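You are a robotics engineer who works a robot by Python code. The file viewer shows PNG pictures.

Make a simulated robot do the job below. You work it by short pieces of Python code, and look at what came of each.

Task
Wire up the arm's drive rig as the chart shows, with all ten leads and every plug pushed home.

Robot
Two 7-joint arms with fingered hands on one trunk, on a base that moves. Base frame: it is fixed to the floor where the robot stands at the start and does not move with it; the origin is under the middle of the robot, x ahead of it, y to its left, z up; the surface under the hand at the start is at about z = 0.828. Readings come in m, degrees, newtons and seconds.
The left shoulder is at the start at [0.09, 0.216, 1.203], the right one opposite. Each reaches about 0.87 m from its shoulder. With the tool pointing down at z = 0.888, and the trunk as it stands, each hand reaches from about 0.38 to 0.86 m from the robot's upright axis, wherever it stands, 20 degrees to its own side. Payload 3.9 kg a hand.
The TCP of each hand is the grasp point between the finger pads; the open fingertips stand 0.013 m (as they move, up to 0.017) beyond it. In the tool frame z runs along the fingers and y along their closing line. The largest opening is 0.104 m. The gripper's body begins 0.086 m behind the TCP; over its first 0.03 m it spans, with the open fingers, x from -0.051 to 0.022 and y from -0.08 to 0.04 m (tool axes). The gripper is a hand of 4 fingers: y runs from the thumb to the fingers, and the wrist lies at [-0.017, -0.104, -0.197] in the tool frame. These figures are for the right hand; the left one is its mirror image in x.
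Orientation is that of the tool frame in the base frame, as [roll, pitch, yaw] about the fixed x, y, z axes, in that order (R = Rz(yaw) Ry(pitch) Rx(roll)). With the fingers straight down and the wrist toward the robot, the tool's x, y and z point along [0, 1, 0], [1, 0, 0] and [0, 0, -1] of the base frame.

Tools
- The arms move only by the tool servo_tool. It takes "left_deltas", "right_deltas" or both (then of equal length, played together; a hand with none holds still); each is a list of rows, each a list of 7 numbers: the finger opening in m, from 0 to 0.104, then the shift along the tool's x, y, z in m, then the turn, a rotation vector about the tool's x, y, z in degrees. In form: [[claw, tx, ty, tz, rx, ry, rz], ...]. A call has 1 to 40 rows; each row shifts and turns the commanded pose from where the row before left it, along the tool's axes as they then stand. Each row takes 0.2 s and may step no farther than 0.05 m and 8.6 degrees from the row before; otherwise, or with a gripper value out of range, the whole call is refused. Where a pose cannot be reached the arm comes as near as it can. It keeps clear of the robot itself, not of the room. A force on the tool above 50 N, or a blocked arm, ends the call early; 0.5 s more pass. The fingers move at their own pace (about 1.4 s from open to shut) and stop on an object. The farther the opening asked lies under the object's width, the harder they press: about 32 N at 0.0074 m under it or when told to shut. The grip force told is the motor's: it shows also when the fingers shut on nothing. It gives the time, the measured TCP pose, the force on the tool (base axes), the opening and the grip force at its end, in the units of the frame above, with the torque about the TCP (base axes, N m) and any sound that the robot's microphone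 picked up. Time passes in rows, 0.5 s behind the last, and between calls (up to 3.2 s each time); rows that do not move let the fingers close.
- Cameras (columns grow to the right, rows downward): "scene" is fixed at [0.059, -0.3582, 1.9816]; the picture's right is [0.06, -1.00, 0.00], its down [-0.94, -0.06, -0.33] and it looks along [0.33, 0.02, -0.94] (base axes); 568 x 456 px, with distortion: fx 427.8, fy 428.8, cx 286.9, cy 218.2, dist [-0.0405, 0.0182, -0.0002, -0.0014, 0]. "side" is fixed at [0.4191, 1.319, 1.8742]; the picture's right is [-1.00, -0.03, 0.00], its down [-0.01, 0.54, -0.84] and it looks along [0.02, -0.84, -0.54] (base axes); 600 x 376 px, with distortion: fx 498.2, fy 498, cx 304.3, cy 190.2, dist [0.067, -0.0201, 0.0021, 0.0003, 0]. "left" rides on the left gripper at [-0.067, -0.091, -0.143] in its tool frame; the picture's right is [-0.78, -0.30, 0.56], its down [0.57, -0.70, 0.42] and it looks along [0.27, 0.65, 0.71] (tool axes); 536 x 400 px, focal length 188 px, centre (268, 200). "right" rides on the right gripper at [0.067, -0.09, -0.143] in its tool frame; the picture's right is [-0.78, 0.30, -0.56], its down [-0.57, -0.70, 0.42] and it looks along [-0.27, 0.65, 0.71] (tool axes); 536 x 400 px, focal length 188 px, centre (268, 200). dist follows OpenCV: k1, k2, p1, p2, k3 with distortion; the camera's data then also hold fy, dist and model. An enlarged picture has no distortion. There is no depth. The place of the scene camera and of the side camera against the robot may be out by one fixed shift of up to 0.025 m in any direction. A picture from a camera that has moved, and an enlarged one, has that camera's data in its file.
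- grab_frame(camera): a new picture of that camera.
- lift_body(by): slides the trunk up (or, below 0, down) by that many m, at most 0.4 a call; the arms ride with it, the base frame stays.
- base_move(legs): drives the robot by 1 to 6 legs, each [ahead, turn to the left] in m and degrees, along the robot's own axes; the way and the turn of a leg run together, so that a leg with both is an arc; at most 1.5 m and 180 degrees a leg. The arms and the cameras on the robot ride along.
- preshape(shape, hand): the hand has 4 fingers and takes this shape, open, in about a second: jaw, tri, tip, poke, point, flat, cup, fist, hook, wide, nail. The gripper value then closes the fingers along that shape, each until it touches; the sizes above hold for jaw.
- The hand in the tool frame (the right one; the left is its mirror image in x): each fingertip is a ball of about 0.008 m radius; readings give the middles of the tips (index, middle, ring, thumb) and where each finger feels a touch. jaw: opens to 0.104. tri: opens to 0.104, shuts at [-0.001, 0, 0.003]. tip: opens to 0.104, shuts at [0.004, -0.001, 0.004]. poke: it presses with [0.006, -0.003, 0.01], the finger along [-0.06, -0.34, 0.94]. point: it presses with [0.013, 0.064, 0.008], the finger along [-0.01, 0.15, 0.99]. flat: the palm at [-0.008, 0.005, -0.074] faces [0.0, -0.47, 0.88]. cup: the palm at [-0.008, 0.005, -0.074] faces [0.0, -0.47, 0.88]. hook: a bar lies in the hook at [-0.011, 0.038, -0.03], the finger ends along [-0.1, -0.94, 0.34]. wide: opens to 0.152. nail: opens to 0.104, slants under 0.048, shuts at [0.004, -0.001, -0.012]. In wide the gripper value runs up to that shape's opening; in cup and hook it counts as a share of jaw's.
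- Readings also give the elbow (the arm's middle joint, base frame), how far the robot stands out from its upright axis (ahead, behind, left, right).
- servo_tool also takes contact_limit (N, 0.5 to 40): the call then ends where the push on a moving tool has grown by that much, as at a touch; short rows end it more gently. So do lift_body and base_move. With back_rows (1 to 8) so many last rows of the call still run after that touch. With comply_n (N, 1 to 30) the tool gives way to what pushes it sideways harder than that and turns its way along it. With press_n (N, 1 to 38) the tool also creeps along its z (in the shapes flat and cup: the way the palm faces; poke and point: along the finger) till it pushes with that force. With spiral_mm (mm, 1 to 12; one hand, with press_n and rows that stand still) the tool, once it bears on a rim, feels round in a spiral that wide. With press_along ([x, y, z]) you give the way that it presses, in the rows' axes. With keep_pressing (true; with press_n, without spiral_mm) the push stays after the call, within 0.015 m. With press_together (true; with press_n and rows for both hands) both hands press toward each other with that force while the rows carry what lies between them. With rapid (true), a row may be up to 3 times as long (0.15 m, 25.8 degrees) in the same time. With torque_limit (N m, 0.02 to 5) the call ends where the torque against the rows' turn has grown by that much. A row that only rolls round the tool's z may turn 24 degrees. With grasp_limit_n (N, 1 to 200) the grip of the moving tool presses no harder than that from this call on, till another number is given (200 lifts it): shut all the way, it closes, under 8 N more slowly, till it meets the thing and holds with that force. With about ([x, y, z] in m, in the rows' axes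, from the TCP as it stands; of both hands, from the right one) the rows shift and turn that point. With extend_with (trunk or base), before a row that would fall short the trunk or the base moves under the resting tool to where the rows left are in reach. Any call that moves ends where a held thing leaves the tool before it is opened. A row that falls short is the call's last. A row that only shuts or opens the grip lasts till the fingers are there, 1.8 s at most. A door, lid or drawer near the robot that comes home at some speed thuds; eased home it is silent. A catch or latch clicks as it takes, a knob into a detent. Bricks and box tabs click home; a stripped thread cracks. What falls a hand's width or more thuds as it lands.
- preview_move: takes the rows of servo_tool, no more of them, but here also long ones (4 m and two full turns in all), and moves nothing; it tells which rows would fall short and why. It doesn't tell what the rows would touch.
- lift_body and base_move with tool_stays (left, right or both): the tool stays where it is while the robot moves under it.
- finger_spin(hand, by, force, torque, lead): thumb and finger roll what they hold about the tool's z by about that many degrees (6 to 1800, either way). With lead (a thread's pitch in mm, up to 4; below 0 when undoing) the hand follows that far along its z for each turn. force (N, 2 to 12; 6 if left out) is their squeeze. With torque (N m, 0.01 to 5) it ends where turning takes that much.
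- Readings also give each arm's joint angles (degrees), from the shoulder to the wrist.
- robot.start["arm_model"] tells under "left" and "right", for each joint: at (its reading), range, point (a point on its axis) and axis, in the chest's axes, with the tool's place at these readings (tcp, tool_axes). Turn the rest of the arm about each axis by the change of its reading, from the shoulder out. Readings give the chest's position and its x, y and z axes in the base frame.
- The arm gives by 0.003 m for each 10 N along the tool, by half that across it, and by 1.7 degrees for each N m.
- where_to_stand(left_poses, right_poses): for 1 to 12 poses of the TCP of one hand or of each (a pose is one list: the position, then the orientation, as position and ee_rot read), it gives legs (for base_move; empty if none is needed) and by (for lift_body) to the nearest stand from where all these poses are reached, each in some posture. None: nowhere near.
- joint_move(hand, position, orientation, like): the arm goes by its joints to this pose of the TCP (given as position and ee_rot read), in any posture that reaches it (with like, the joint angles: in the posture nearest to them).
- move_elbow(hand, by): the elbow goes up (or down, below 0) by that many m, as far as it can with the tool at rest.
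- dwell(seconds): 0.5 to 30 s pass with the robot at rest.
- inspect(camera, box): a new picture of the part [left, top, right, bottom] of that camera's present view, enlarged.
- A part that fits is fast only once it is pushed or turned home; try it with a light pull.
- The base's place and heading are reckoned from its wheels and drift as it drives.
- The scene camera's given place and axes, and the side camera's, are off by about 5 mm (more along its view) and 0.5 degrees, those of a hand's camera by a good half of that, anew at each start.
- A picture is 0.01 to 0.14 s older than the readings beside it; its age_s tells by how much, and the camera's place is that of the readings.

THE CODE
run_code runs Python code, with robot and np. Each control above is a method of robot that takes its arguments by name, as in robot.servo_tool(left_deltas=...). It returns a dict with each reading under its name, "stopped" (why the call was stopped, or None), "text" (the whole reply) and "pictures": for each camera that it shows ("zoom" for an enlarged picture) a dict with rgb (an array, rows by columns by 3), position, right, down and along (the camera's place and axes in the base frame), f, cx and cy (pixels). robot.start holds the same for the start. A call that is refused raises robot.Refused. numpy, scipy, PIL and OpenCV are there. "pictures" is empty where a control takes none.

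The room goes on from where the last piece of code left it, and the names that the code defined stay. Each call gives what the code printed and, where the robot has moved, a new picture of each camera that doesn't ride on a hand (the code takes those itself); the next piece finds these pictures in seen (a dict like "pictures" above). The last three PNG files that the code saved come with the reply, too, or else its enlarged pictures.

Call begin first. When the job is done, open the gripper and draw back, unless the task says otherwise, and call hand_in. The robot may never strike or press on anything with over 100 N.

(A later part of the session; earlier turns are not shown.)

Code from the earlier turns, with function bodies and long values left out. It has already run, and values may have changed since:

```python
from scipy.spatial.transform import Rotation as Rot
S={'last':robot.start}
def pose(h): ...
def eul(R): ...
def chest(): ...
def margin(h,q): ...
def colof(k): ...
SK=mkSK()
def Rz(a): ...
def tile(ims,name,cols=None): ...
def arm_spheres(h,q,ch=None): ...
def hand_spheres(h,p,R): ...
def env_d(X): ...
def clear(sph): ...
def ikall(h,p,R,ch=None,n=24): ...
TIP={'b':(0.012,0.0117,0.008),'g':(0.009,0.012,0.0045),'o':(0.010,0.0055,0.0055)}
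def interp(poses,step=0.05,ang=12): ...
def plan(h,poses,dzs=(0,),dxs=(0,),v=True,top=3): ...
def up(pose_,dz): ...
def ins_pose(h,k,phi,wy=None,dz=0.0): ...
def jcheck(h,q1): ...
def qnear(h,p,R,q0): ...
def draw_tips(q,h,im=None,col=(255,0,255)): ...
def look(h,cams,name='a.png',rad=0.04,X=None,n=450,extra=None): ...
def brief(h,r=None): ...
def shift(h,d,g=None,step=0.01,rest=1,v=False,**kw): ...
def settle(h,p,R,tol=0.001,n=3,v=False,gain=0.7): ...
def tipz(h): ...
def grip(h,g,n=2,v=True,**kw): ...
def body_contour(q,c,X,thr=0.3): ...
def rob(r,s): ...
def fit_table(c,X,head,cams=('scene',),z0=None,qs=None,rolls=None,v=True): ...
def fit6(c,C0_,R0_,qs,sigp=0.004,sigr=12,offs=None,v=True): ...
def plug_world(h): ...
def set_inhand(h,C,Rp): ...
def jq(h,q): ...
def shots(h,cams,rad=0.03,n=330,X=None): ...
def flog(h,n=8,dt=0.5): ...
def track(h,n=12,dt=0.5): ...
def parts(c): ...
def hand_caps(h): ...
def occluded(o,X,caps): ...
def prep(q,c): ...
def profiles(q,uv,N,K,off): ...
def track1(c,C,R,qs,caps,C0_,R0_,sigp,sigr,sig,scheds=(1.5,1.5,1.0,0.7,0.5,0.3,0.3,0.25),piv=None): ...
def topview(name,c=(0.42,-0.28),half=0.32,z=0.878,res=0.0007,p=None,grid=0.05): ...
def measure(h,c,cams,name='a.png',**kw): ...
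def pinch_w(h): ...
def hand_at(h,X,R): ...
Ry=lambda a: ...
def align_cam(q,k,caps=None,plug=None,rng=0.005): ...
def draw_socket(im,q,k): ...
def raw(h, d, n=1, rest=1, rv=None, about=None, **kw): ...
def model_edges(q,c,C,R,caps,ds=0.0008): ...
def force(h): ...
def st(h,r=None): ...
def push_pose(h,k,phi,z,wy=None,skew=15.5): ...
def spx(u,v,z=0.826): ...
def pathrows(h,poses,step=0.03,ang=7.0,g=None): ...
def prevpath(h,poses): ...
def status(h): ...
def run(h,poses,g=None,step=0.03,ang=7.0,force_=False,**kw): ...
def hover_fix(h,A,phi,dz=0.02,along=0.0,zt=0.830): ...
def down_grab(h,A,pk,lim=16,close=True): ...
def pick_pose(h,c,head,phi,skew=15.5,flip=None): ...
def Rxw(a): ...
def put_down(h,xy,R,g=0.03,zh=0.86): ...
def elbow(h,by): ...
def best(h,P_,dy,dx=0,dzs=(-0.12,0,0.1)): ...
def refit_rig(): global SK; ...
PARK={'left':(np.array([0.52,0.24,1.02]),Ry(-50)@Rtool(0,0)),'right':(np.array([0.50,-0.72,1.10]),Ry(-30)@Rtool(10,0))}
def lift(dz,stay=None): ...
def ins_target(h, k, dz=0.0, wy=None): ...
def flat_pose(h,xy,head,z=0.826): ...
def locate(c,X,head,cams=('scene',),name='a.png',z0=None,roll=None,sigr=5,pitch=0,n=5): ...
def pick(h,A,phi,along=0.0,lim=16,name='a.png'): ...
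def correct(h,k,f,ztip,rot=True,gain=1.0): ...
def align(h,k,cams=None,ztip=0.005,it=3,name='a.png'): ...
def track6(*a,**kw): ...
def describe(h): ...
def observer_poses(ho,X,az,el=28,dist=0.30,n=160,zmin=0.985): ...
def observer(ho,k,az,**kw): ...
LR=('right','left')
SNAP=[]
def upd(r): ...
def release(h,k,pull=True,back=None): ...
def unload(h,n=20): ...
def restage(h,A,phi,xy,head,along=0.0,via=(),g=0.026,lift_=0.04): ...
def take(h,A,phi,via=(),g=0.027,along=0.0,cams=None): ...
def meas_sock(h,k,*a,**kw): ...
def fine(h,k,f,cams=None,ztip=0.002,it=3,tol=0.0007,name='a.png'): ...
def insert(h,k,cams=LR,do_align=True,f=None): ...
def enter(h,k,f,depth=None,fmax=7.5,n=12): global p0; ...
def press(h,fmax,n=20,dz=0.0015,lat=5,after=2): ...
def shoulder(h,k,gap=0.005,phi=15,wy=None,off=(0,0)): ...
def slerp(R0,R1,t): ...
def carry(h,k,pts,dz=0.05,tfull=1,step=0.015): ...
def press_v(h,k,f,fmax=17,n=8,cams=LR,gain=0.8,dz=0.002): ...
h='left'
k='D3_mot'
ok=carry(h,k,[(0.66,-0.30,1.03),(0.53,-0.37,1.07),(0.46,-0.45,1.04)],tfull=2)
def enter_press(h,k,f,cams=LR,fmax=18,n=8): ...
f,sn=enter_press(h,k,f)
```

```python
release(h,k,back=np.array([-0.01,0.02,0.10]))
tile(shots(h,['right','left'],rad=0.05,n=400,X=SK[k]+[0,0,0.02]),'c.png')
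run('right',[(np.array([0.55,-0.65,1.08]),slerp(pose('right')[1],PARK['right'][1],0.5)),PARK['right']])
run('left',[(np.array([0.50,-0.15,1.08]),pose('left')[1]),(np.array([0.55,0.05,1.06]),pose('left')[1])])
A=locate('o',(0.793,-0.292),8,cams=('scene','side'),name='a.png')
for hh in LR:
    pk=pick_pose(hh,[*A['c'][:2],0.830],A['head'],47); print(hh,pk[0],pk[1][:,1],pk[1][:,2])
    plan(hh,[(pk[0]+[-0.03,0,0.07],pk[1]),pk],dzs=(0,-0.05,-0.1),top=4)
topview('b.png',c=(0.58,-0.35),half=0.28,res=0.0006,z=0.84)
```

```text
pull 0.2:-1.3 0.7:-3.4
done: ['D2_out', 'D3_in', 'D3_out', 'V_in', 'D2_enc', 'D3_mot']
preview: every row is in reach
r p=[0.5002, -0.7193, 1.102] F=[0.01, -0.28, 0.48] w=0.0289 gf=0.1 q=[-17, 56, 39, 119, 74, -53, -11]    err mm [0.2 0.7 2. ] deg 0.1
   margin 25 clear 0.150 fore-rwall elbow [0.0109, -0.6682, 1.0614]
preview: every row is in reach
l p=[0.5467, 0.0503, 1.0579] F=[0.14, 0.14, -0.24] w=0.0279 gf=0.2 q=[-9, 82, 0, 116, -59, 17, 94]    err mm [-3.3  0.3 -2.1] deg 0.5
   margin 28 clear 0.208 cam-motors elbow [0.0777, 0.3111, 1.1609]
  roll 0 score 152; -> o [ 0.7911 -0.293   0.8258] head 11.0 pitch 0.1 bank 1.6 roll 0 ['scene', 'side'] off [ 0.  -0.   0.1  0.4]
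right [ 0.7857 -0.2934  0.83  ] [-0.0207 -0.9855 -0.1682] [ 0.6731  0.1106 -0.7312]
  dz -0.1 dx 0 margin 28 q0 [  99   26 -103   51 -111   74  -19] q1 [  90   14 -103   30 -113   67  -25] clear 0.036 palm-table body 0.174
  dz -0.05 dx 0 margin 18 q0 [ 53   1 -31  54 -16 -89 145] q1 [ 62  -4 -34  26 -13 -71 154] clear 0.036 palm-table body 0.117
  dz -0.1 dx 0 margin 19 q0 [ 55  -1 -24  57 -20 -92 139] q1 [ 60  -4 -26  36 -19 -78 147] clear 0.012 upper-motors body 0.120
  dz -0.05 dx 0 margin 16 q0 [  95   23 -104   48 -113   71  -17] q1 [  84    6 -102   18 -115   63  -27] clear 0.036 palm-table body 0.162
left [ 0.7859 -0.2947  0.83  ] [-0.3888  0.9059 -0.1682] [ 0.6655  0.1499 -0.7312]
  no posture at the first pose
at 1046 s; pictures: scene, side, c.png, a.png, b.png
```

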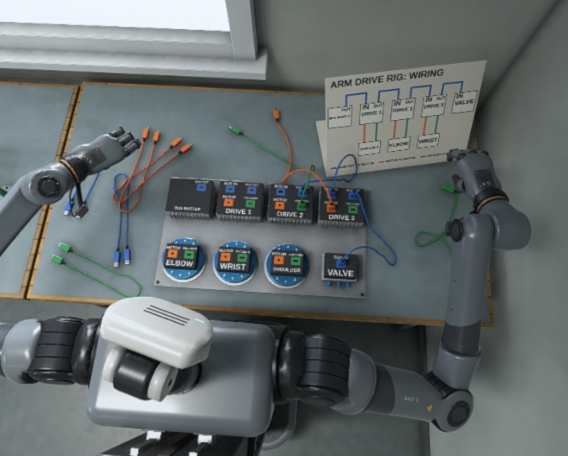

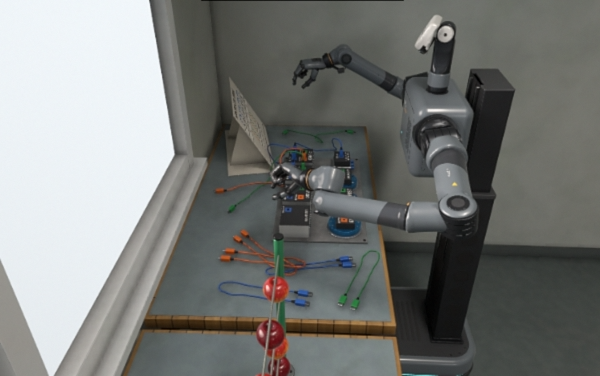

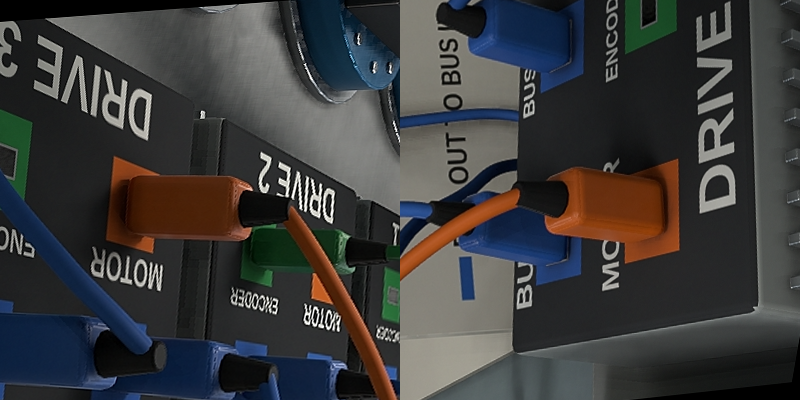

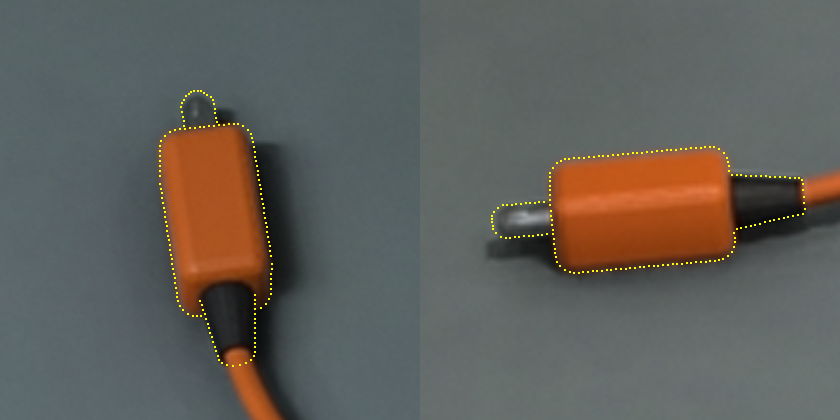

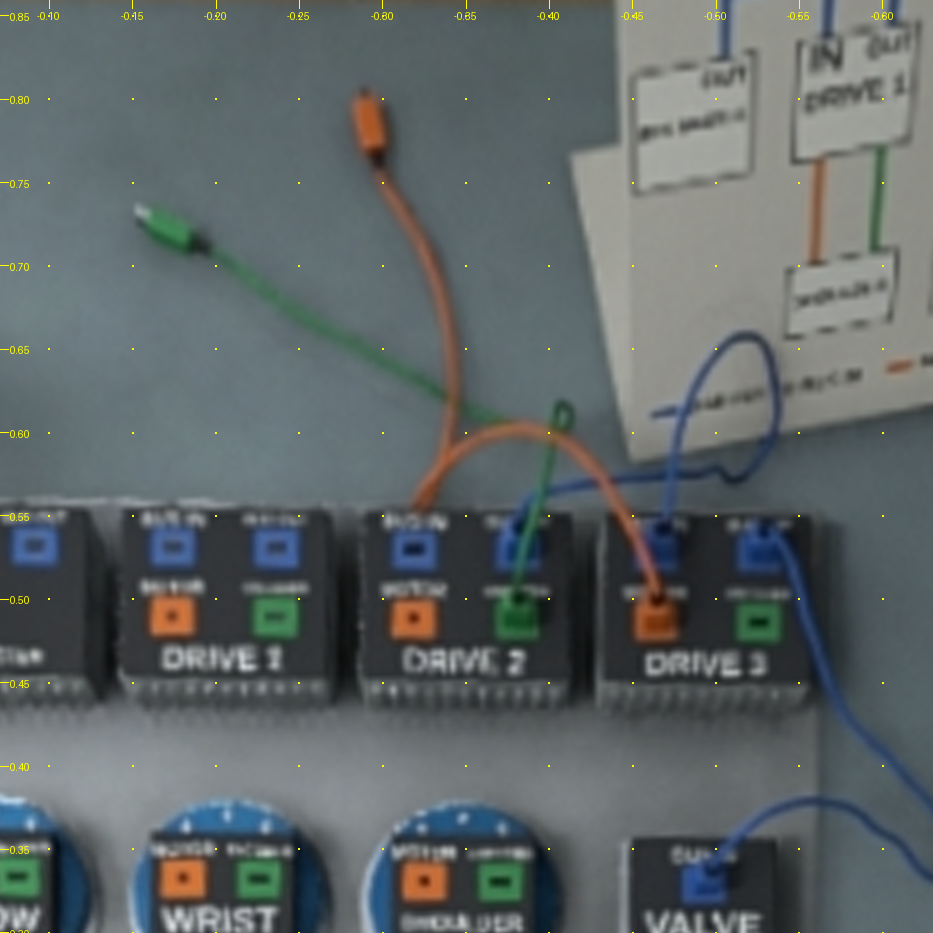

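```python
h='right'
pk=pick_pose(h,[*A['c'][:2],0.830],A['head'],47)
c0,C0=chest(); print(c0)
for dz in (-0.05,-0.1,-0.15):
    ch=(c0+[0,0,dz],C0)
    for o in ikall(h,*pk,ch,30)[:8]:
        sp=arm_spheres(h,o[0],ch); print(dz,np.round(o[0]).astype(int),'m %.0f'%o[1],[(round(env_d(X)[0]-r,3),n,env_d(X)[1]) for X,r,n in sorted(sp,key=lambda s:env_d(s[0])[0]-s[1]) if n in('fore','upper')][:2])
print({a:b for a,b in S['last'].items() if 'stand' in a or 'out' in a})
print(robot.where_to_stand(right_poses=[[*map(float,pk[0]),*map(float,eul(pk[1]))]])['text'])
```

```text
[-0.0055 -0.1969  1.2024]
-0.05 [ 62  -4 -35  26 -12 -71 154] m 18 [(np.float64(0.069), 'fore', 'drives'), (np.float64(0.075), 'fore', 'drives')]
-0.05 [  83    7  -98   18 -119   63  -27] m 16 [(np.float64(0.091), 'fore', 'drives'), (np.float64(0.101), 'fore', 'drives')]
-0.05 [ 58 -12  20  43 125  69 -55] m 11 [(np.float64(0.065), 'fore', 'drives'), (np.float64(0.069), 'fore', 'drives')]
-0.1 [  90   14 -101   30 -114   68  -25] m 28 [(np.float64(0.089), 'fore', 'drives'), (np.float64(0.101), 'fore', 'drives')]
-0.1 [ 60  -1 -32  37 -13 -80 149] m 22 [(np.float64(0.032), 'upper', 'motors'), (np.float64(0.047), 'fore', 'drives')]
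-0.1 [ 57 -11  14  51 132  76 -60] m 12 [(np.float64(0.02), 'upper', 'motors'), (np.float64(0.04), 'fore', 'motors')]
-0.1 [ 61 -13   2  31 -46 -73 141] m 10 [(np.float64(0.036), 'upper', 'motors'), (np.float64(0.051), 'fore', 'drives')]
-0.15 [  94   19  -99   36 -115   72  -26] m 34 [(np.float64(0.085), 'fore', 'drives'), (np.float64(0.101), 'fore', 'drives')]
{'stands out': [0.568, 0.243, 0.578, 0.593], "left joints allow a turn about the tool's z of": [250.0, -150.0], "right joints allow a turn about the tool's z of": [110.0, -180.0], 'left hand out of reach, approached as far as the arm can': 'row 1', 'right hand out of reach, approached as far as the arm can': 'row 3 (row 3: the arm is stretched; short by 0.003 m and 0.0 degrees)'}
legs: [[0.0, 26.6], [0.1677, 0.0], [0.0, -26.6]]
by: 0.0
at 1046 s; pictures: scene, side
```

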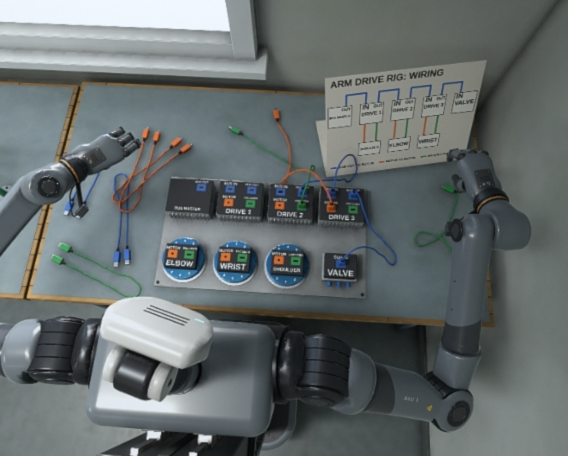

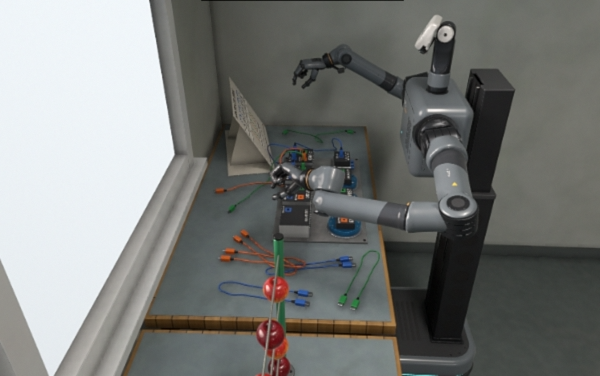

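```python
lift(-0.07,'both')
HV=(pk[0]+[-0.035,0,0.06],pk[1])
via=[(np.array([0.55,-0.48,1.13]),slerp(PARK['right'][1],pk[1],0.4)),(np.array([0.68,-0.30,1.04]),pk[1])]
ok=prevpath(h,via+[HV,pk])
if ok: run(h,via+[HV],g=0.026,step=0.025)
q,e=qnear(h,*pk,S['last']['right_joint angles']); sp=arm_spheres(h,q); print(np.round(q),margin(h,q),sorted([(round(env_d(X)[0]-r,3),n,env_d(X)[1]) for X,r,n in sp])[:6])
prevpath(h,[up(pk,0.02),up(pk,-0.004)])
```

```text
chest z 1.1362 L [0.5467, 0.0502, 1.0579] R [0.4991, -0.7205, 1.0994] None
preview: every row is in reach
preview: every row is in reach
r p=[0.749, -0.2944, 0.8916] F=[0.07, 0.08, -0.25] w=0.0282 gf=0.0 q=[66, 22, -66, 67, 23, -92, 165]    err mm [-1.7 -1.   1.6] deg 0.3
   margin 7 clear 0.076 cam-sill elbow [0.3514, -0.4519, 1.0381]
[ 63.   5. -54.  37.   7. -78. 158.] 14.474935171706477 [(np.float64(0.036), 'palm', 'table'), (np.float64(0.037), 'cam', 'sill'), (np.float64(0.053), 'palm', 'table'), (np.float64(0.065), 'fore', 'drives'), (np.float64(0.067), 'fore', 'drives'), (np.float64(0.069), 'upper', 'motors')]
preview: every row is in reach
at 1056 s; pictures: scene, side
```

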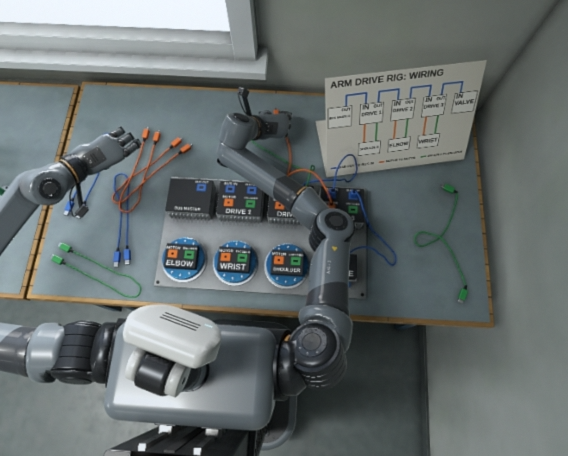

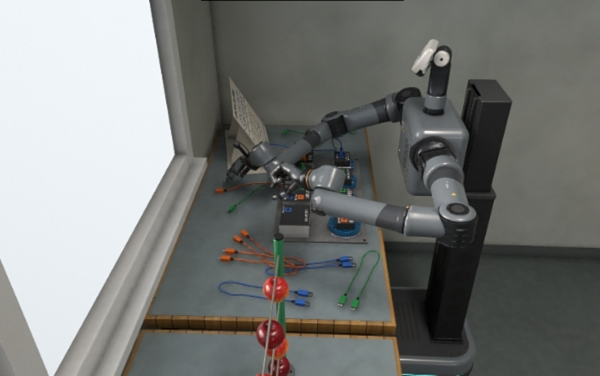

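```python
def grab(h,A,phi,along=-0.002,out=(0,0,0.08),cams=None,lim=16):
    r=hover_fix(h,A,phi,along=along)
    if r is None: return False
    pk,ims=r; ok=down_grab(h,A,pk,lim)
    if not ok: tile(ims+shots(h,[h,'side','scene'],n=380),'a.png'); return False
    out=np.array(out,float); r=shift(h,[0,0,0.015],step=0.008); r=shift(h,out-[0,0,0.015],step=0.01,v=True)
    if S['last'][h+'_grip_width']<0.002 or r['stopped']: tile(shots(h,[h,'side','scene'],n=380),'a.png'); return False
    f=measure(h,A['col'],cams or(h,'side','scene'),'a.png',n=12,jr=7,sigr=12); grip(h,0.0,n=1,grasp_limit_n=24,v=False); return True
ok=grab(h,A,47,out=(-0.05,0,0.07)); print(ok)
```

```text
hand camera sees plug shifted by [2.5 0.6 0. ] score 42
settled err mm [-0.4 -0.1 -0.5]
r p=[0.7855, -0.2933, 0.8309] F=[1.0, -1.1, 1.6] w=0.0282 gf=0.0 q=[67, 10, -70, 42, 23, -78, 163] STOP stopped in row 12 (right hand): the force on the tool changed by as much as was asked; the   err mm [0.1 0.1 6.9] deg 0.1
tips [0.8304 0.8321] xy err [0.1 0.1 0.9]
r p=[0.785, -0.2933, 0.8308] F=[2.46, -0.2, 3.77] w=0.0282 gf=0.1 q=[67, 11, -70, 43, 23, -78, 164]   
r p=[0.7852, -0.2938, 0.8308] F=[1.12, -0.48, 3.95] w=0.0094 gf=16.4 q=[67, 11, -70, 43, 23, -77, 164]   [' [[0.006, 0.0051, 0.0043], -, -, [-0.0003, -0.0088, 0.0027]]']
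[[0.0083, 0.0108, 0.0042], [-0.0103, -0.003, -0.0528], [-0.0294, -0.0062, -0.0594], [-0.0012, -0.014, 0.0029]]
r p=[0.7378, -0.2947, 0.9] F=[-0.3, -0.5, 0.0] w=0.0081 gf=16.0 q=[62, 22, -61, 71, 18, -95, 163]   [' [[0.0046, 0.0059, 0.004], -, -, [-0.0004, -0.0076, 0.0018]]'] err mm [ 1.6 -0.2  0.2] deg 0.2
phi 41.6 slew -8.6 pinch [-0.9 -3.7  7.5] | axis [ 0.938  0.337 -0.083] width [-0.347  0.921 -0.178] tip [ 0.7661 -0.2837  0.8899]
True
at 1071 s; pictures: scene, side, a.png
```

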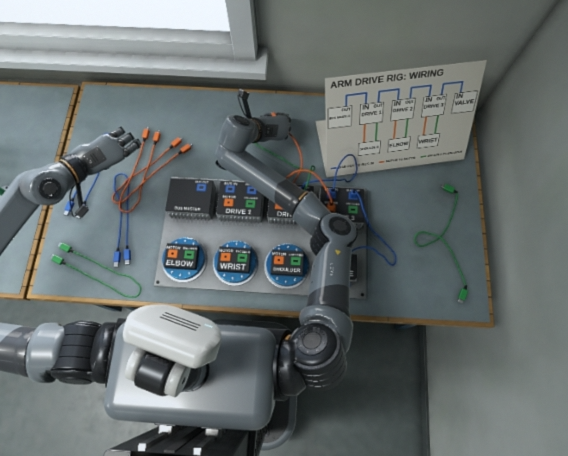

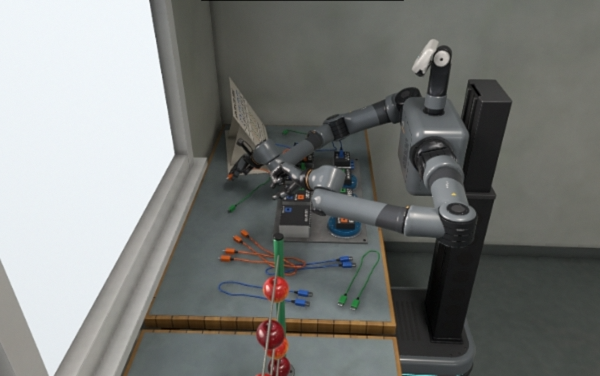

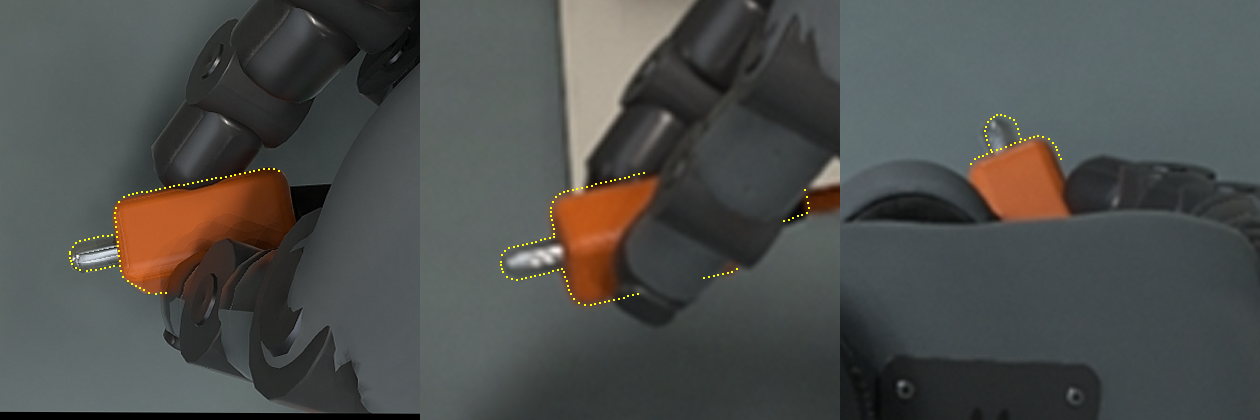

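```python
k='WR_mot'
run('left',[(np.array([0.52,0.24,1.05]),PARK['left'][1])])
p,R=pose(h)
R1=Rz(np.radians(40))@R; R2=Rz(np.radians(80))@R
ok=run(h,[(np.array([0.69,-0.28,0.99]),Rz(np.radians(10))@R),(np.array([0.66,-0.26,1.08]),R1)],step=0.015,ang=5)
if ok:
    lift(0.15,'right')
    ok=run(h,[(np.array([0.60,-0.23,1.16]),R2)],step=0.015,ang=5)
topview('b.png',c=(0.52,-0.30),half=0.3,res=0.0007,z=0.88)
```

```text
preview: every row is in reach
l p=[0.5216, 0.2418, 1.0505] F=[-0.14, 0.93, 0.03] w=0.0279 gf=0.1 q=[-46, 71, 32, 118, -43, -6, 121]    err mm [1.6 1.8 0.5] deg 0.3
   margin 20 clear 0.181 palm-pole elbow [-0.0398, 0.2957, 1.0918]
preview: every row is in reach
r p=[0.6603, -0.258, 1.0811] F=[0.31, 0.2, 0.39] w=0.0056 gf=24.4 q=[61, 41, -43, 109, 34, -94, 128]   [' [[0.0052, 0.0051, 0.0027], -, -, [-0.0027, -0.0074, 0.0022]]'] err mm [0.3 2.  1.1] deg 0.4
   margin 21 clear 0.097 palm-chart elbow [0.327, -0.5474, 1.0673]
chest z 1.2814 L [0.5226, 0.2423, 1.201] R [0.6594, -0.2586, 1.0815] None
preview: every row is in reach
r p=[0.601, -0.2295, 1.1592] F=[-0.66, 0.04, -0.42] w=0.0049 gf=24.4 q=[50, 54, -42, 117, 55, -63, 96]   [' [[0.005, 0.0048, 0.0033], -, -, [-0.0042, -0.0075, 0.0019]]'] err mm [ 1.   0.5 -0.8] deg 0.2
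   margin 26 clear 0.160 palm-chart elbow [0.2769, -0.6128, 1.2047]
at 1083 s; pictures: scene, side, b.png
```

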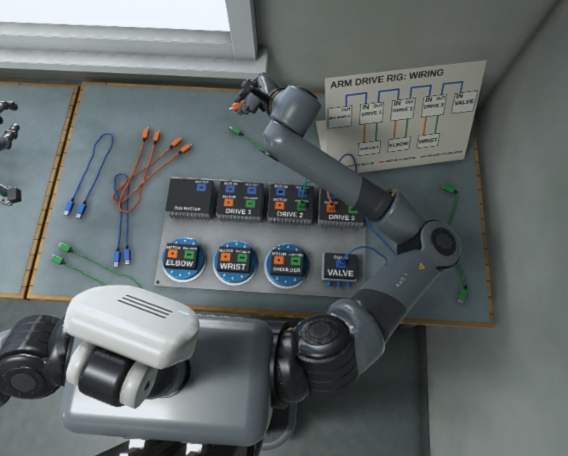

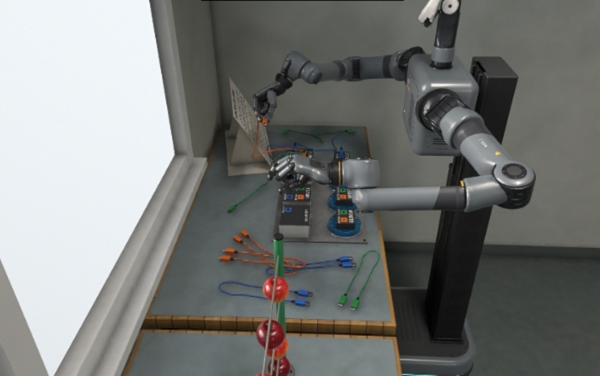

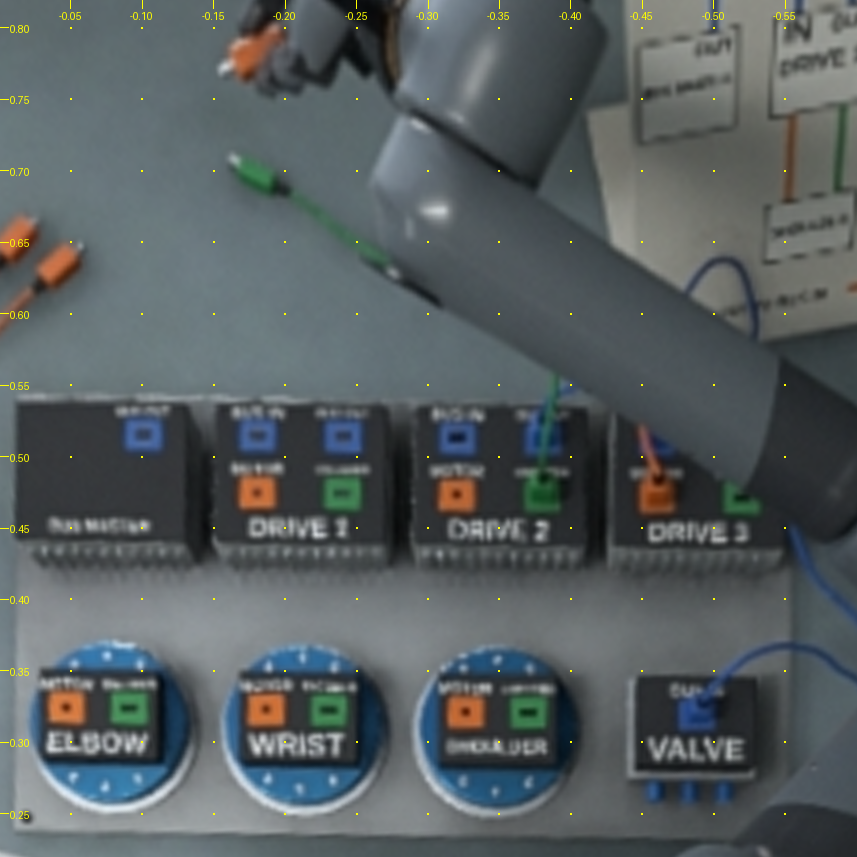

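```python
grip(h,0.0,n=1,grasp_limit_n=16)
f=measure(h,'o',(h,'side','scene'),'a.png',n=12,jr=7,sigr=12)
I=ins_target(h,k,0.05); print(I[0],I[1],hand_spheres(h,*I)[1])
for yaw in (0,-25,25):
    def rot_about(P_,X,a): R_=Rz(np.radians(a)); return (X+R_@(P_[0]-X),R_@P_[1])
    J=rot_about(I,SK[k],yaw); print('yaw',yaw)
    plan(h,[pose(h),(np.array([0.45,-0.20,1.16]),slerp(pose(h)[1],J[1],0.7)),(np.array([0.33,-0.18,1.08]),J[1]),J,up(J,-0.05)],dzs=(0.15,0.2),top=3)
```

```text
r p=[0.6012, -0.2296, 1.159] F=[-0.43, 0.05, -0.35] w=0.0053 gf=16.9 q=[50, 54, -42, 117, 55, -63, 96]   [' [[0.0053, 0.0059, 0.0041], -, -, [-0.0029, -0.0068, 0.002]]']
phi 44.9 slew -17.7 pinch [ 1.2 -1.9  6.8] | axis [-0.32   0.947 -0.023] width [-0.908 -0.313 -0.277] tip [ 0.5943 -0.2017  1.1515]
[ 0.3154 -0.1874  0.9468] [[-0.5143  0.4269  0.7438]
 [ 0.6466  0.7628  0.0092]
 [-0.5635  0.4857 -0.6683]] (array([ 0.1361, -0.2141,  0.9609]), 0.022, 'cam')
yaw 0
  dz 0.2 dx 0 margin 19 q0 [ 20  23 -31 103  28 -60  70] q1 [   2   28  -79   71 -106  -49  104] clear 0.057 palm-motors body 0.001
  dz 0.15 dx 0 margin -1 q0 [  79   61  -92   94 -107   23  -88] q1 [  75  -20 -144   93 -161  104  -51] clear 0.161 palm-chart body 0.187
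  dz 0.15 dx 0 margin -1 q0 [  48   54  -53   94 -117   41 -104] q1 [  75  -20 -144   93 -161  104  -51] clear 0.161 palm-chart body 0.152
yaw -25
  dz 0.15 dx 0 margin -1 q0 [  44   51  -47   94 -119   45 -107] q1 [  67  -20 -144   81 -161  108  -59] clear 0.161 palm-chart body 0.152
  dz 0.2 dx 0 margin -1 q0 [  75   56  -93   89 -114   19  -84] q1 [  56  -20 -144   68 -161  103  -60] clear 0.161 palm-chart body 0.161
  dz 0.2 dx 0 margin -1 q0 [  94   51 -129   94  -27  -11 -154] q1 [  62  -20 -144   73   43 -106 -169] clear 0.161 palm-chart body 0.223
yaw 25
  dz 0.2 dx 0 margin 20 q0 [ 24  33 -39 104  31 -54  79] q1 [-26  11 -35  74 -45  34  -8] clear 0.054 palm-motors body 0.036
  dz 0.15 dx 0 margin 15 q0 [ 53  58 -72 111  38 -38 111] q1 [  21   44  -91   87 -115  -37  118] clear 0.054 palm-motors body 0.034
  dz 0.15 dx 0 margin 10 q0 [ 20  15 -23 107  26 -71  65] q1 [-26  22 -46  90 -31  22 -11] clear 0.054 palm-motors body 0.016
at 1086 s; pictures: scene, side, a.png
```

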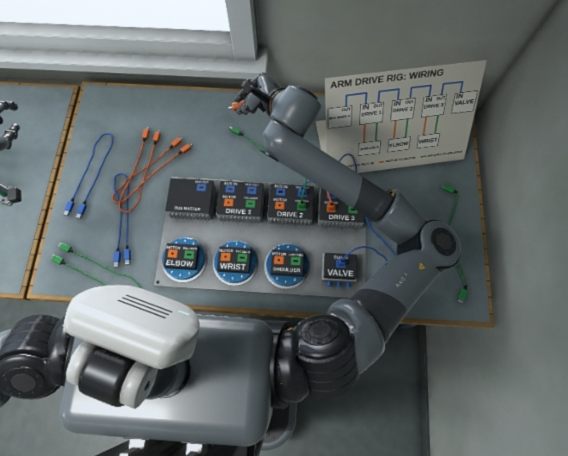

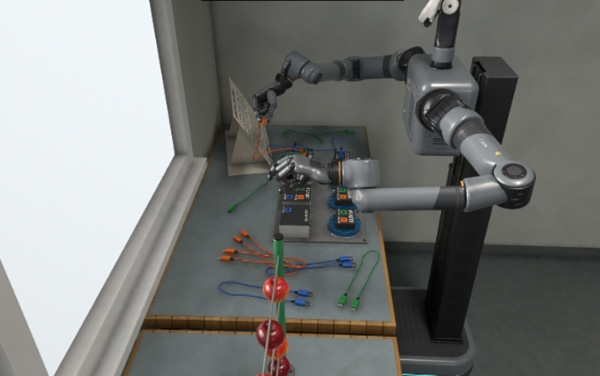

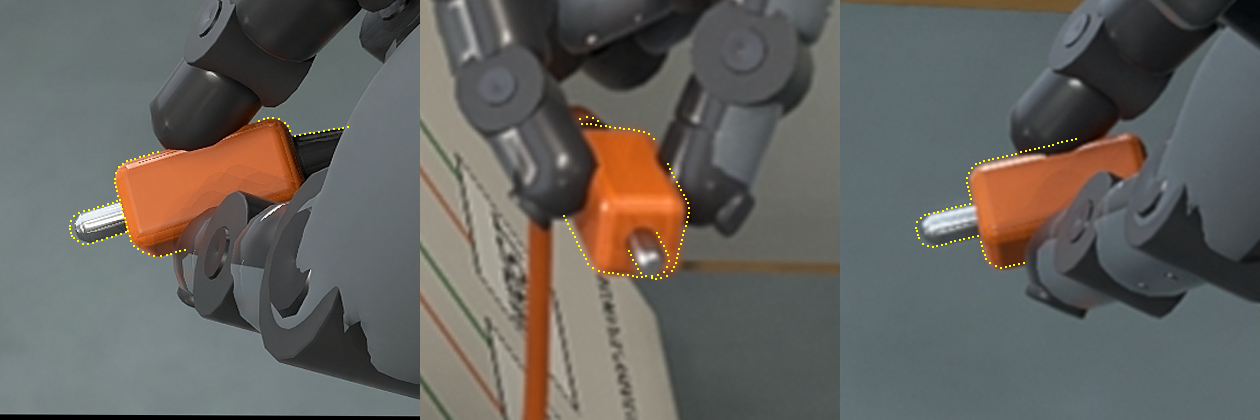

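```python
YAW={}
_it0=ins_target if '_it0' not in globals() else _it0
def ins_target(h,k,dz=0.0,wy=None):
    P_=_it0(h,k,dz,wy)
    return rot_about(P_,SK[k],YAW[k]) if k in YAW else P_
YAW[k]=40
J=ins_target(h,k,0.05); print(hand_spheres(h,*ins_target(h,k)))
lift(0.17,'right')
W=[(np.array([0.47,-0.19,1.14]),slerp(pose(h)[1],J[1],0.7)),(np.array([0.34,-0.17,1.03]),J[1]),J]
plan(h,[pose(h)]+W+[up(J,-0.05)],top=3)
if prevpath(h,W+[up(J,-0.05)]): run(h,W,step=0.015,ang=5)
topview('b.png',c=(0.52,-0.30),half=0.3,res=0.0007,z=0.88)
```

```text
[(array([ 0.2599, -0.321 ,  0.9717]), 0.04, 'wrist'), (array([ 0.1971, -0.3277,  0.9109]), 0.022, 'cam'), (array([ 0.2682, -0.2646,  0.9673]), 0.035, 'palm'), (array([ 0.273 , -0.2205,  0.9734]), 0.03, 'palm')]
chest z 1.4488 L [0.5209, 0.2415, 1.3704] R [0.6021, -0.2318, 1.1583] None
  dz 0 dx 0 margin 28 q0 [ 47  55 -67 109  36 -39 107] q1 [-17  25 -44  80 -48  37   6] clear 0.045 cam-motors body 0.077
  dz 0 dx 0 margin 19 q0 [ 19  16 -24 106  26 -68  65] q1 [ -3  39 -68  89  -1  24 -24] clear 0.045 cam-motors body 0.085
  dz 0 dx 0 margin -1 q0 [  58   58  -68   92 -114   32  -98] q1 [  14   45  -70   88 -161  -27 -169] clear 0.159 palm-chart body 0.119
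preview: every row is in reach
preview: every row is in reach
r p=[0.317, -0.1928, 0.9483] F=[-0.13, -0.35, -0.29] w=0.0056 gf=15.9 q=[-15, 34, -49, 93, -41, 27, 8]   [' [[0.005, 0.0049, 0.004], -, -, [-0.0039, -0.0072, 0.0016]]'] err mm [-0.3 -0.8  1.5] deg 0.2
   margin 51 clear 0.079 cam-motors elbow [0.0027, -0.5658, 1.2062]
at 1099 s; pictures: scene, side, b.png
```

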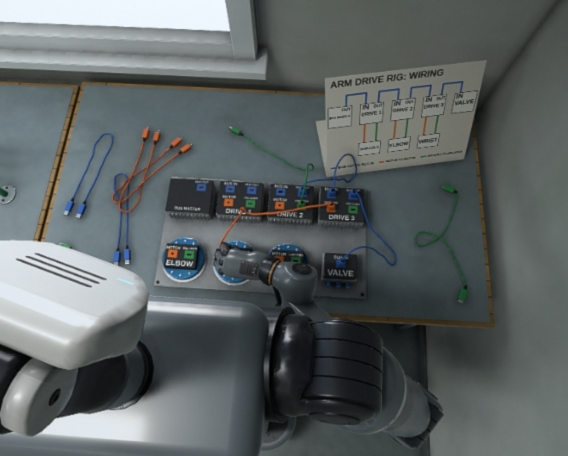

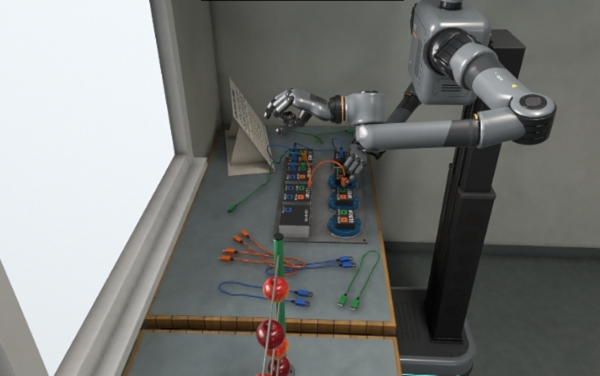

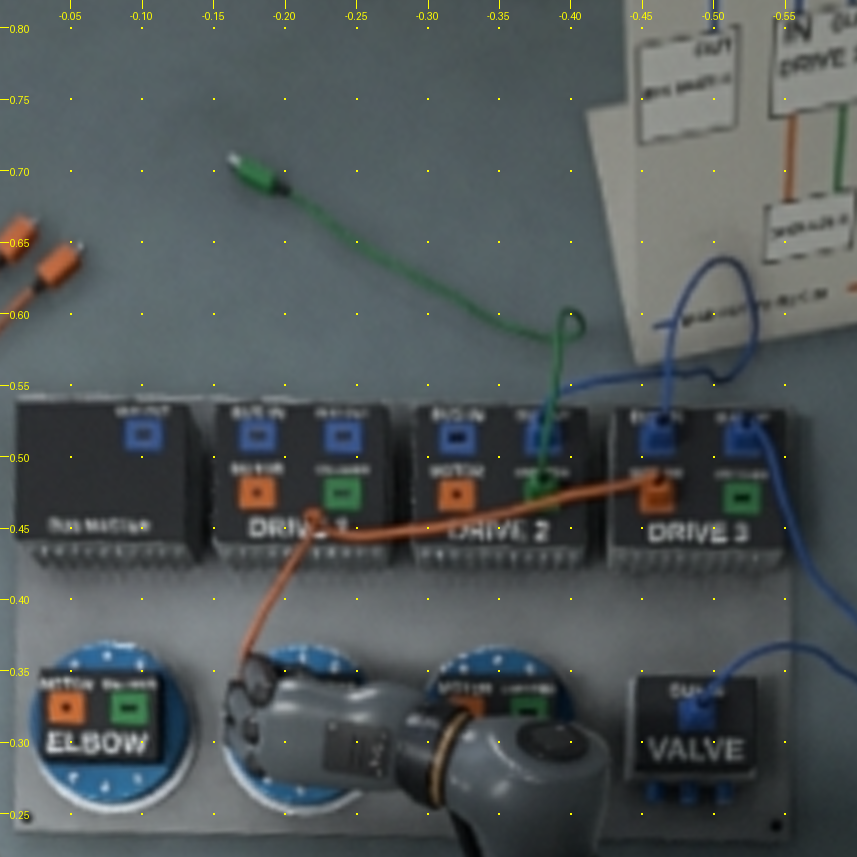

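```python
ok=run(h,[(np.array([0.255,-0.135,0.945]),J[1])],step=0.012,contact_limit=3)
topview('b.png',c=(0.42,-0.30),half=0.22,res=0.0006,z=0.88)
ok=run(h,[(np.array([0.285,-0.19,0.935]),J[1]),ins_target(h,k,0.04)],step=0.012)
topview('c.png',c=(0.42,-0.30),half=0.22,res=0.0006,z=0.88)
print(observer('left',k,75))
f=measure(h,'o',LR,'a.png',n=10,jr=6,sigr=10)
```

```text
preview: every row is in reach
r p=[0.2541, -0.1333, 0.9439] F=[-0.23, -0.31, -0.53] w=0.0056 gf=15.5 q=[-22, 28, -54, 94, -44, 23, 1]   [' [[0.0047, 0.0048, 0.0041], -, -, [-0.0047, -0.007, 0.0013]]'] err mm [-0.9  1.7 -1.1] deg 0.2
   margin 44 clear 0.109 palm-motors elbow [-0.0383, -0.5296, 1.202]
preview: every row is in reach
r p=[0.3165, -0.19, 0.9357] F=[0.12, -0.14, -0.76] w=0.0056 gf=16.1 q=[-15, 33, -50, 91, -40, 28, 6]   [' [[0.0048, 0.0051, 0.0036], -, -, [-0.0043, -0.0069, 0.0023]]'] err mm [-0.8  2.  -1.1] deg 0.4
   margin 51 clear 0.071 cam-motors elbow [-0.0005, -0.5568, 1.1985]
preview: every row is in reach
l p=[0.4889, -0.0829, 1.0296] F=[0.35, -0.37, -0.51] w=0.0279 gf=0.1 q=[-3, 26, -14, 80, -70, 61, 27]    err mm [-1.2 -1.2 -1.1] deg 0.3
   margin 50 clear 0.147 cam-drives elbow [0.0784, 0.1498, 1.188]
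True
phi 46.0 slew -19.1 pinch [ 0.5 -4.7  6.7] | axis [-0.007 -0.037 -0.999] width [ 0.672 -0.741  0.023] tip [ 0.3229 -0.1879  0.9062]
at 1111 s; pictures: scene, side, b.png, c.png, a.png
```

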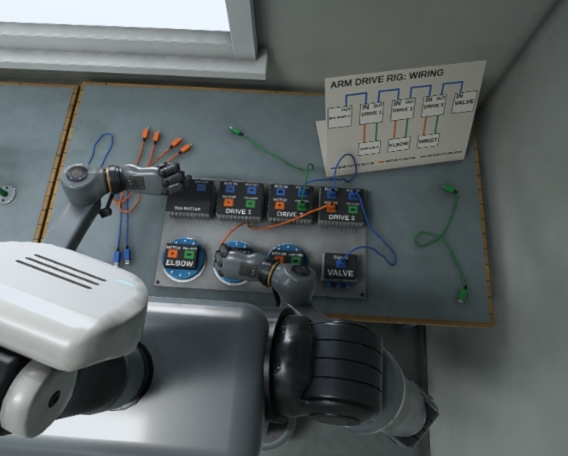

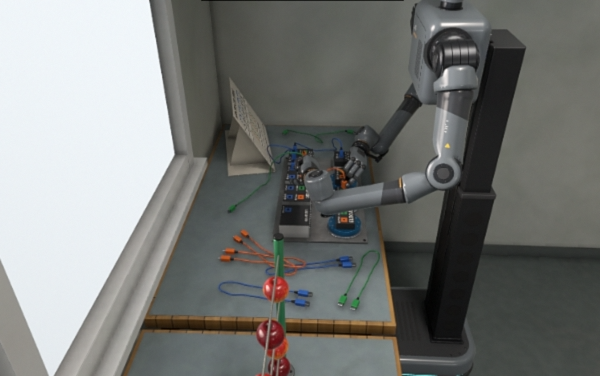

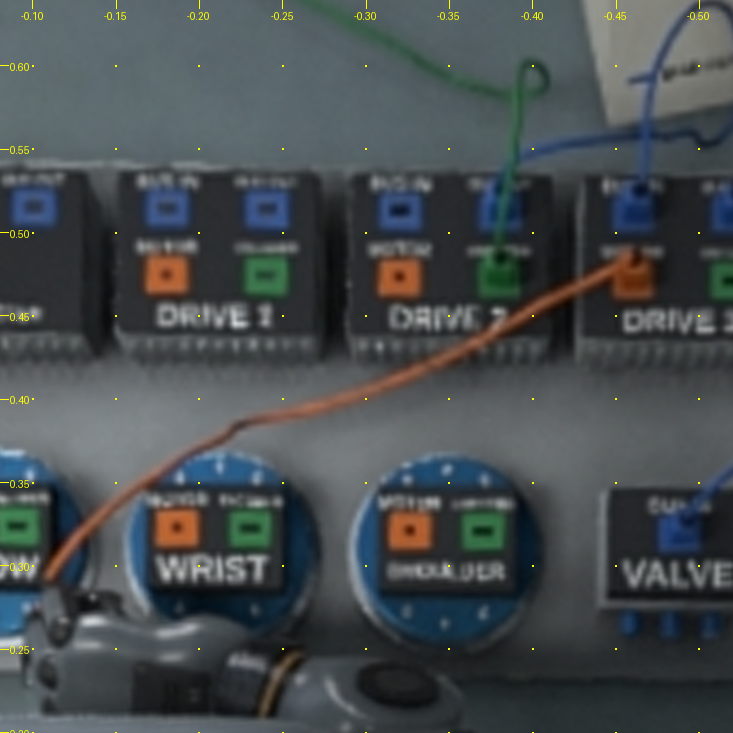

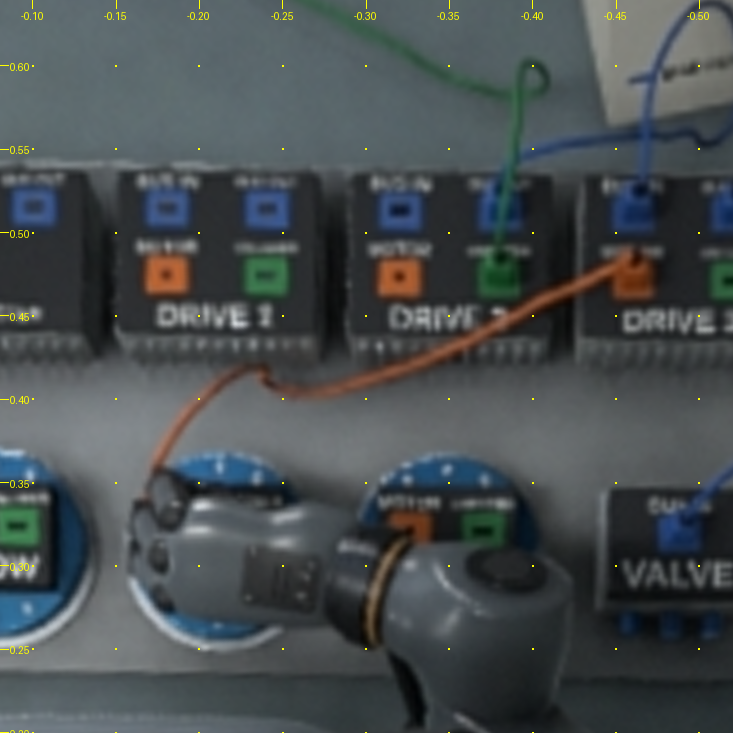

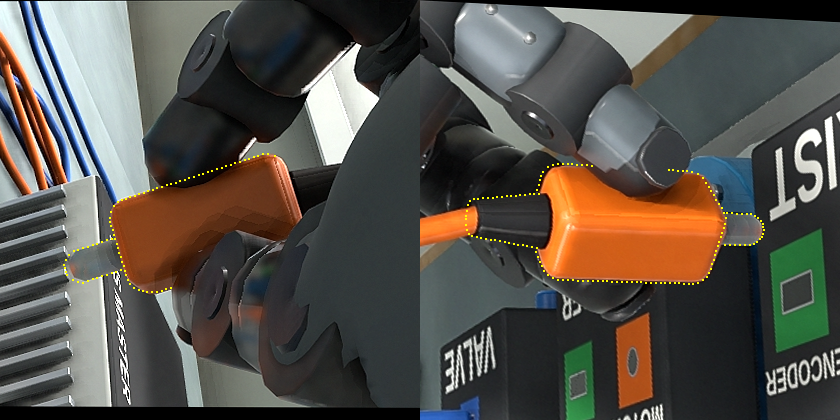

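```python
f=align(h,k,LR,it=3,name=None)
f=fine(h,k,f,LR,it=4,name='a.png'); status(h)
```

```text
phi 45.0 slew -17.5 pinch [ 1.2 -3.   5.9]  | tip [-1.3  0.6 11.8] tilt [0.7 1.9] yaw err 38.5 gap 21.8 sc 142 
phi 45.6 slew -18.0 pinch [ 0.6 -1.4  4.7]  | tip [-0.9 -1.1  5.5] tilt [-0.5 -0.6] yaw err 39.4 gap 15.5 sc 145 
phi 45.7 slew -18.2 pinch [ 0.6 -4.6  5.2]  | tip [ 0.1 -1.1  5.4] tilt [-0.5 -0.8] yaw err 39.7 gap 15.4 sc 140 
phi 45.3 slew -17.7 pinch [ 0.4 -3.3  5.8]  | tip [0.4 0.3 1.4] tilt [-0.4 -0.2] yaw err 39.6 gap 11.4 sc 134 
   margin 50 clear 0.057 cam-motors elbow [-0.0087, -0.5353, 1.19]
at 1115 s; pictures: scene, side, a.png
```

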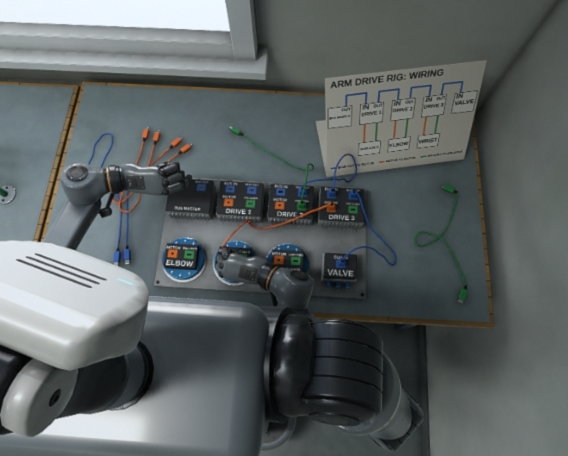

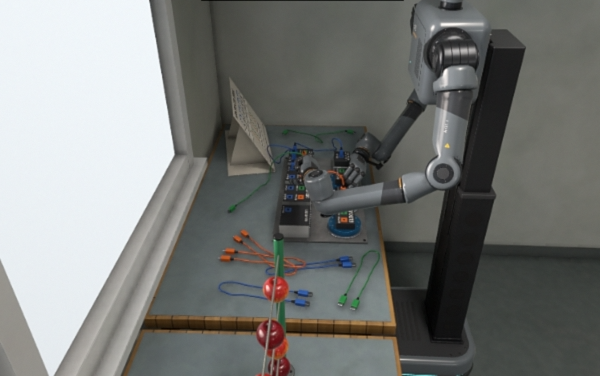

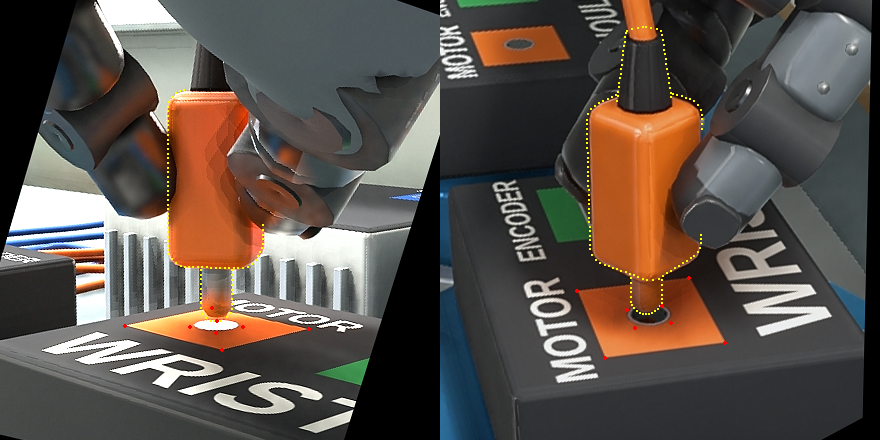

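```python
def upright(R):
    a=R[:,0]; rv=np.cross(a,[0,0,-1.]); n=np.linalg.norm(rv)
    return R if n<1e-6 else Rot.from_rotvec(rv/n*np.arcsin(n)).as_matrix()@R
def press_v(h,k,f,fmax=17,n=8,cams=LR,gain=0.8,dz=0.002):
    n0=len(SNAP); c=colof(k)
    for i in range(n):
        a=f['R'][:,0]; hz=max(0.010,pinch_w(h)[2]-f['tip'][2]); d=np.clip(a[:2]*hz*gain,-0.002,0.002); F=force(h); tl=np.degrees(np.linalg.norm(a[:2]))
        if tl>14 or f['tip'][2]-SK[k][2]>-0.001: print('abort'); break
        if F[2]>fmax and tl<3: break
        if np.linalg.norm(F[:2])>7: print('side force'); break
        z=0 if (F[2]>fmax or tl>7) else -dz
        r=raw(h,[d[0],d[1],z],2,2); F=force(h); print('  d',np.round(np.r_[d,z]*1000,1),'F',np.round(F,1),end=' ')
        if len(SNAP)>n0:
            raw(h,[0,0,-0.001],1,2); set_inhand(h,SK[k]+[0,0,0.015],upright(f['R'])); f=meas_sock(h,k,cams,'b.png',jr=3,jp=0.002,n=10,sigp=0.004); return f,True
        set_inhand(h,f['c']+[0,0,-0.0003],f['R']); f=meas_sock(h,k,cams,'b.png',jr=3,jp=0.001)
        if r['stopped']: break
    return f,len(SNAP)>n0
f,sn=enter_press(h,k,f); print(sn)
```

```text
enter -0.0:-0.0(-0,0)t-7 0.2:0.7(-0,-0)t-7 -1.9:2.3(-1,0)t-7 -3.0:3.9(-1,-0)t-7 -4.3:6.0(-1,-1)t-7
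phi 43.9 slew -18.0 pinch [ 0.4 -3.6  5.2]  | tip [-0.   0.3 -3.6] tilt [1.1 0.2] yaw err 38.9 gap 6.4 sc 98 
  d [ 0.4  0.1 -2. ] F [-0.7 -1.1  7.5] phi 44.8 slew -18.3 pinch [ 1.3 -4.3  5.5]  | tip [ 0.1  0.4 -4.6] tilt [ 0.5 -0.5] yaw err 38.9 gap 5.4 sc 93 
  d [ 0.2 -0.2 -2. ] F [-1.8 -1.   9.1] phi 44.7 slew -19.7 pinch [ 0.2 -1.8  5.3]  | tip [ 0.1  0.3 -5.1] tilt [ 1.1 -1.6] yaw err 40.7 gap 4.9 sc 89 
  d [ 0.4 -0.6 -2. ] F [-3.3 -0.5 11. ] phi 45.0 slew -19.4 pinch [ 1.6 -2.7  5.9]  | tip [ 0.1  0.1 -5.7] tilt [ 0.8 -1.3] yaw err 40.6 gap 4.3 sc 95 
   SOUND 1122.5 ['heard: snap']
  d [ 0.3 -0.4 -2. ] F [-3.2  0.8  8.9] phi 44.4 slew -18.1 pinch [ 0.6 -3.7  5.5]  | tip [ 0.1  0.3 -9.6] tilt [ 0.7 -0. ] yaw err 39.2 gap 0.4 sc 57 
True
at 1123 s; pictures: scene, side, b.png
```

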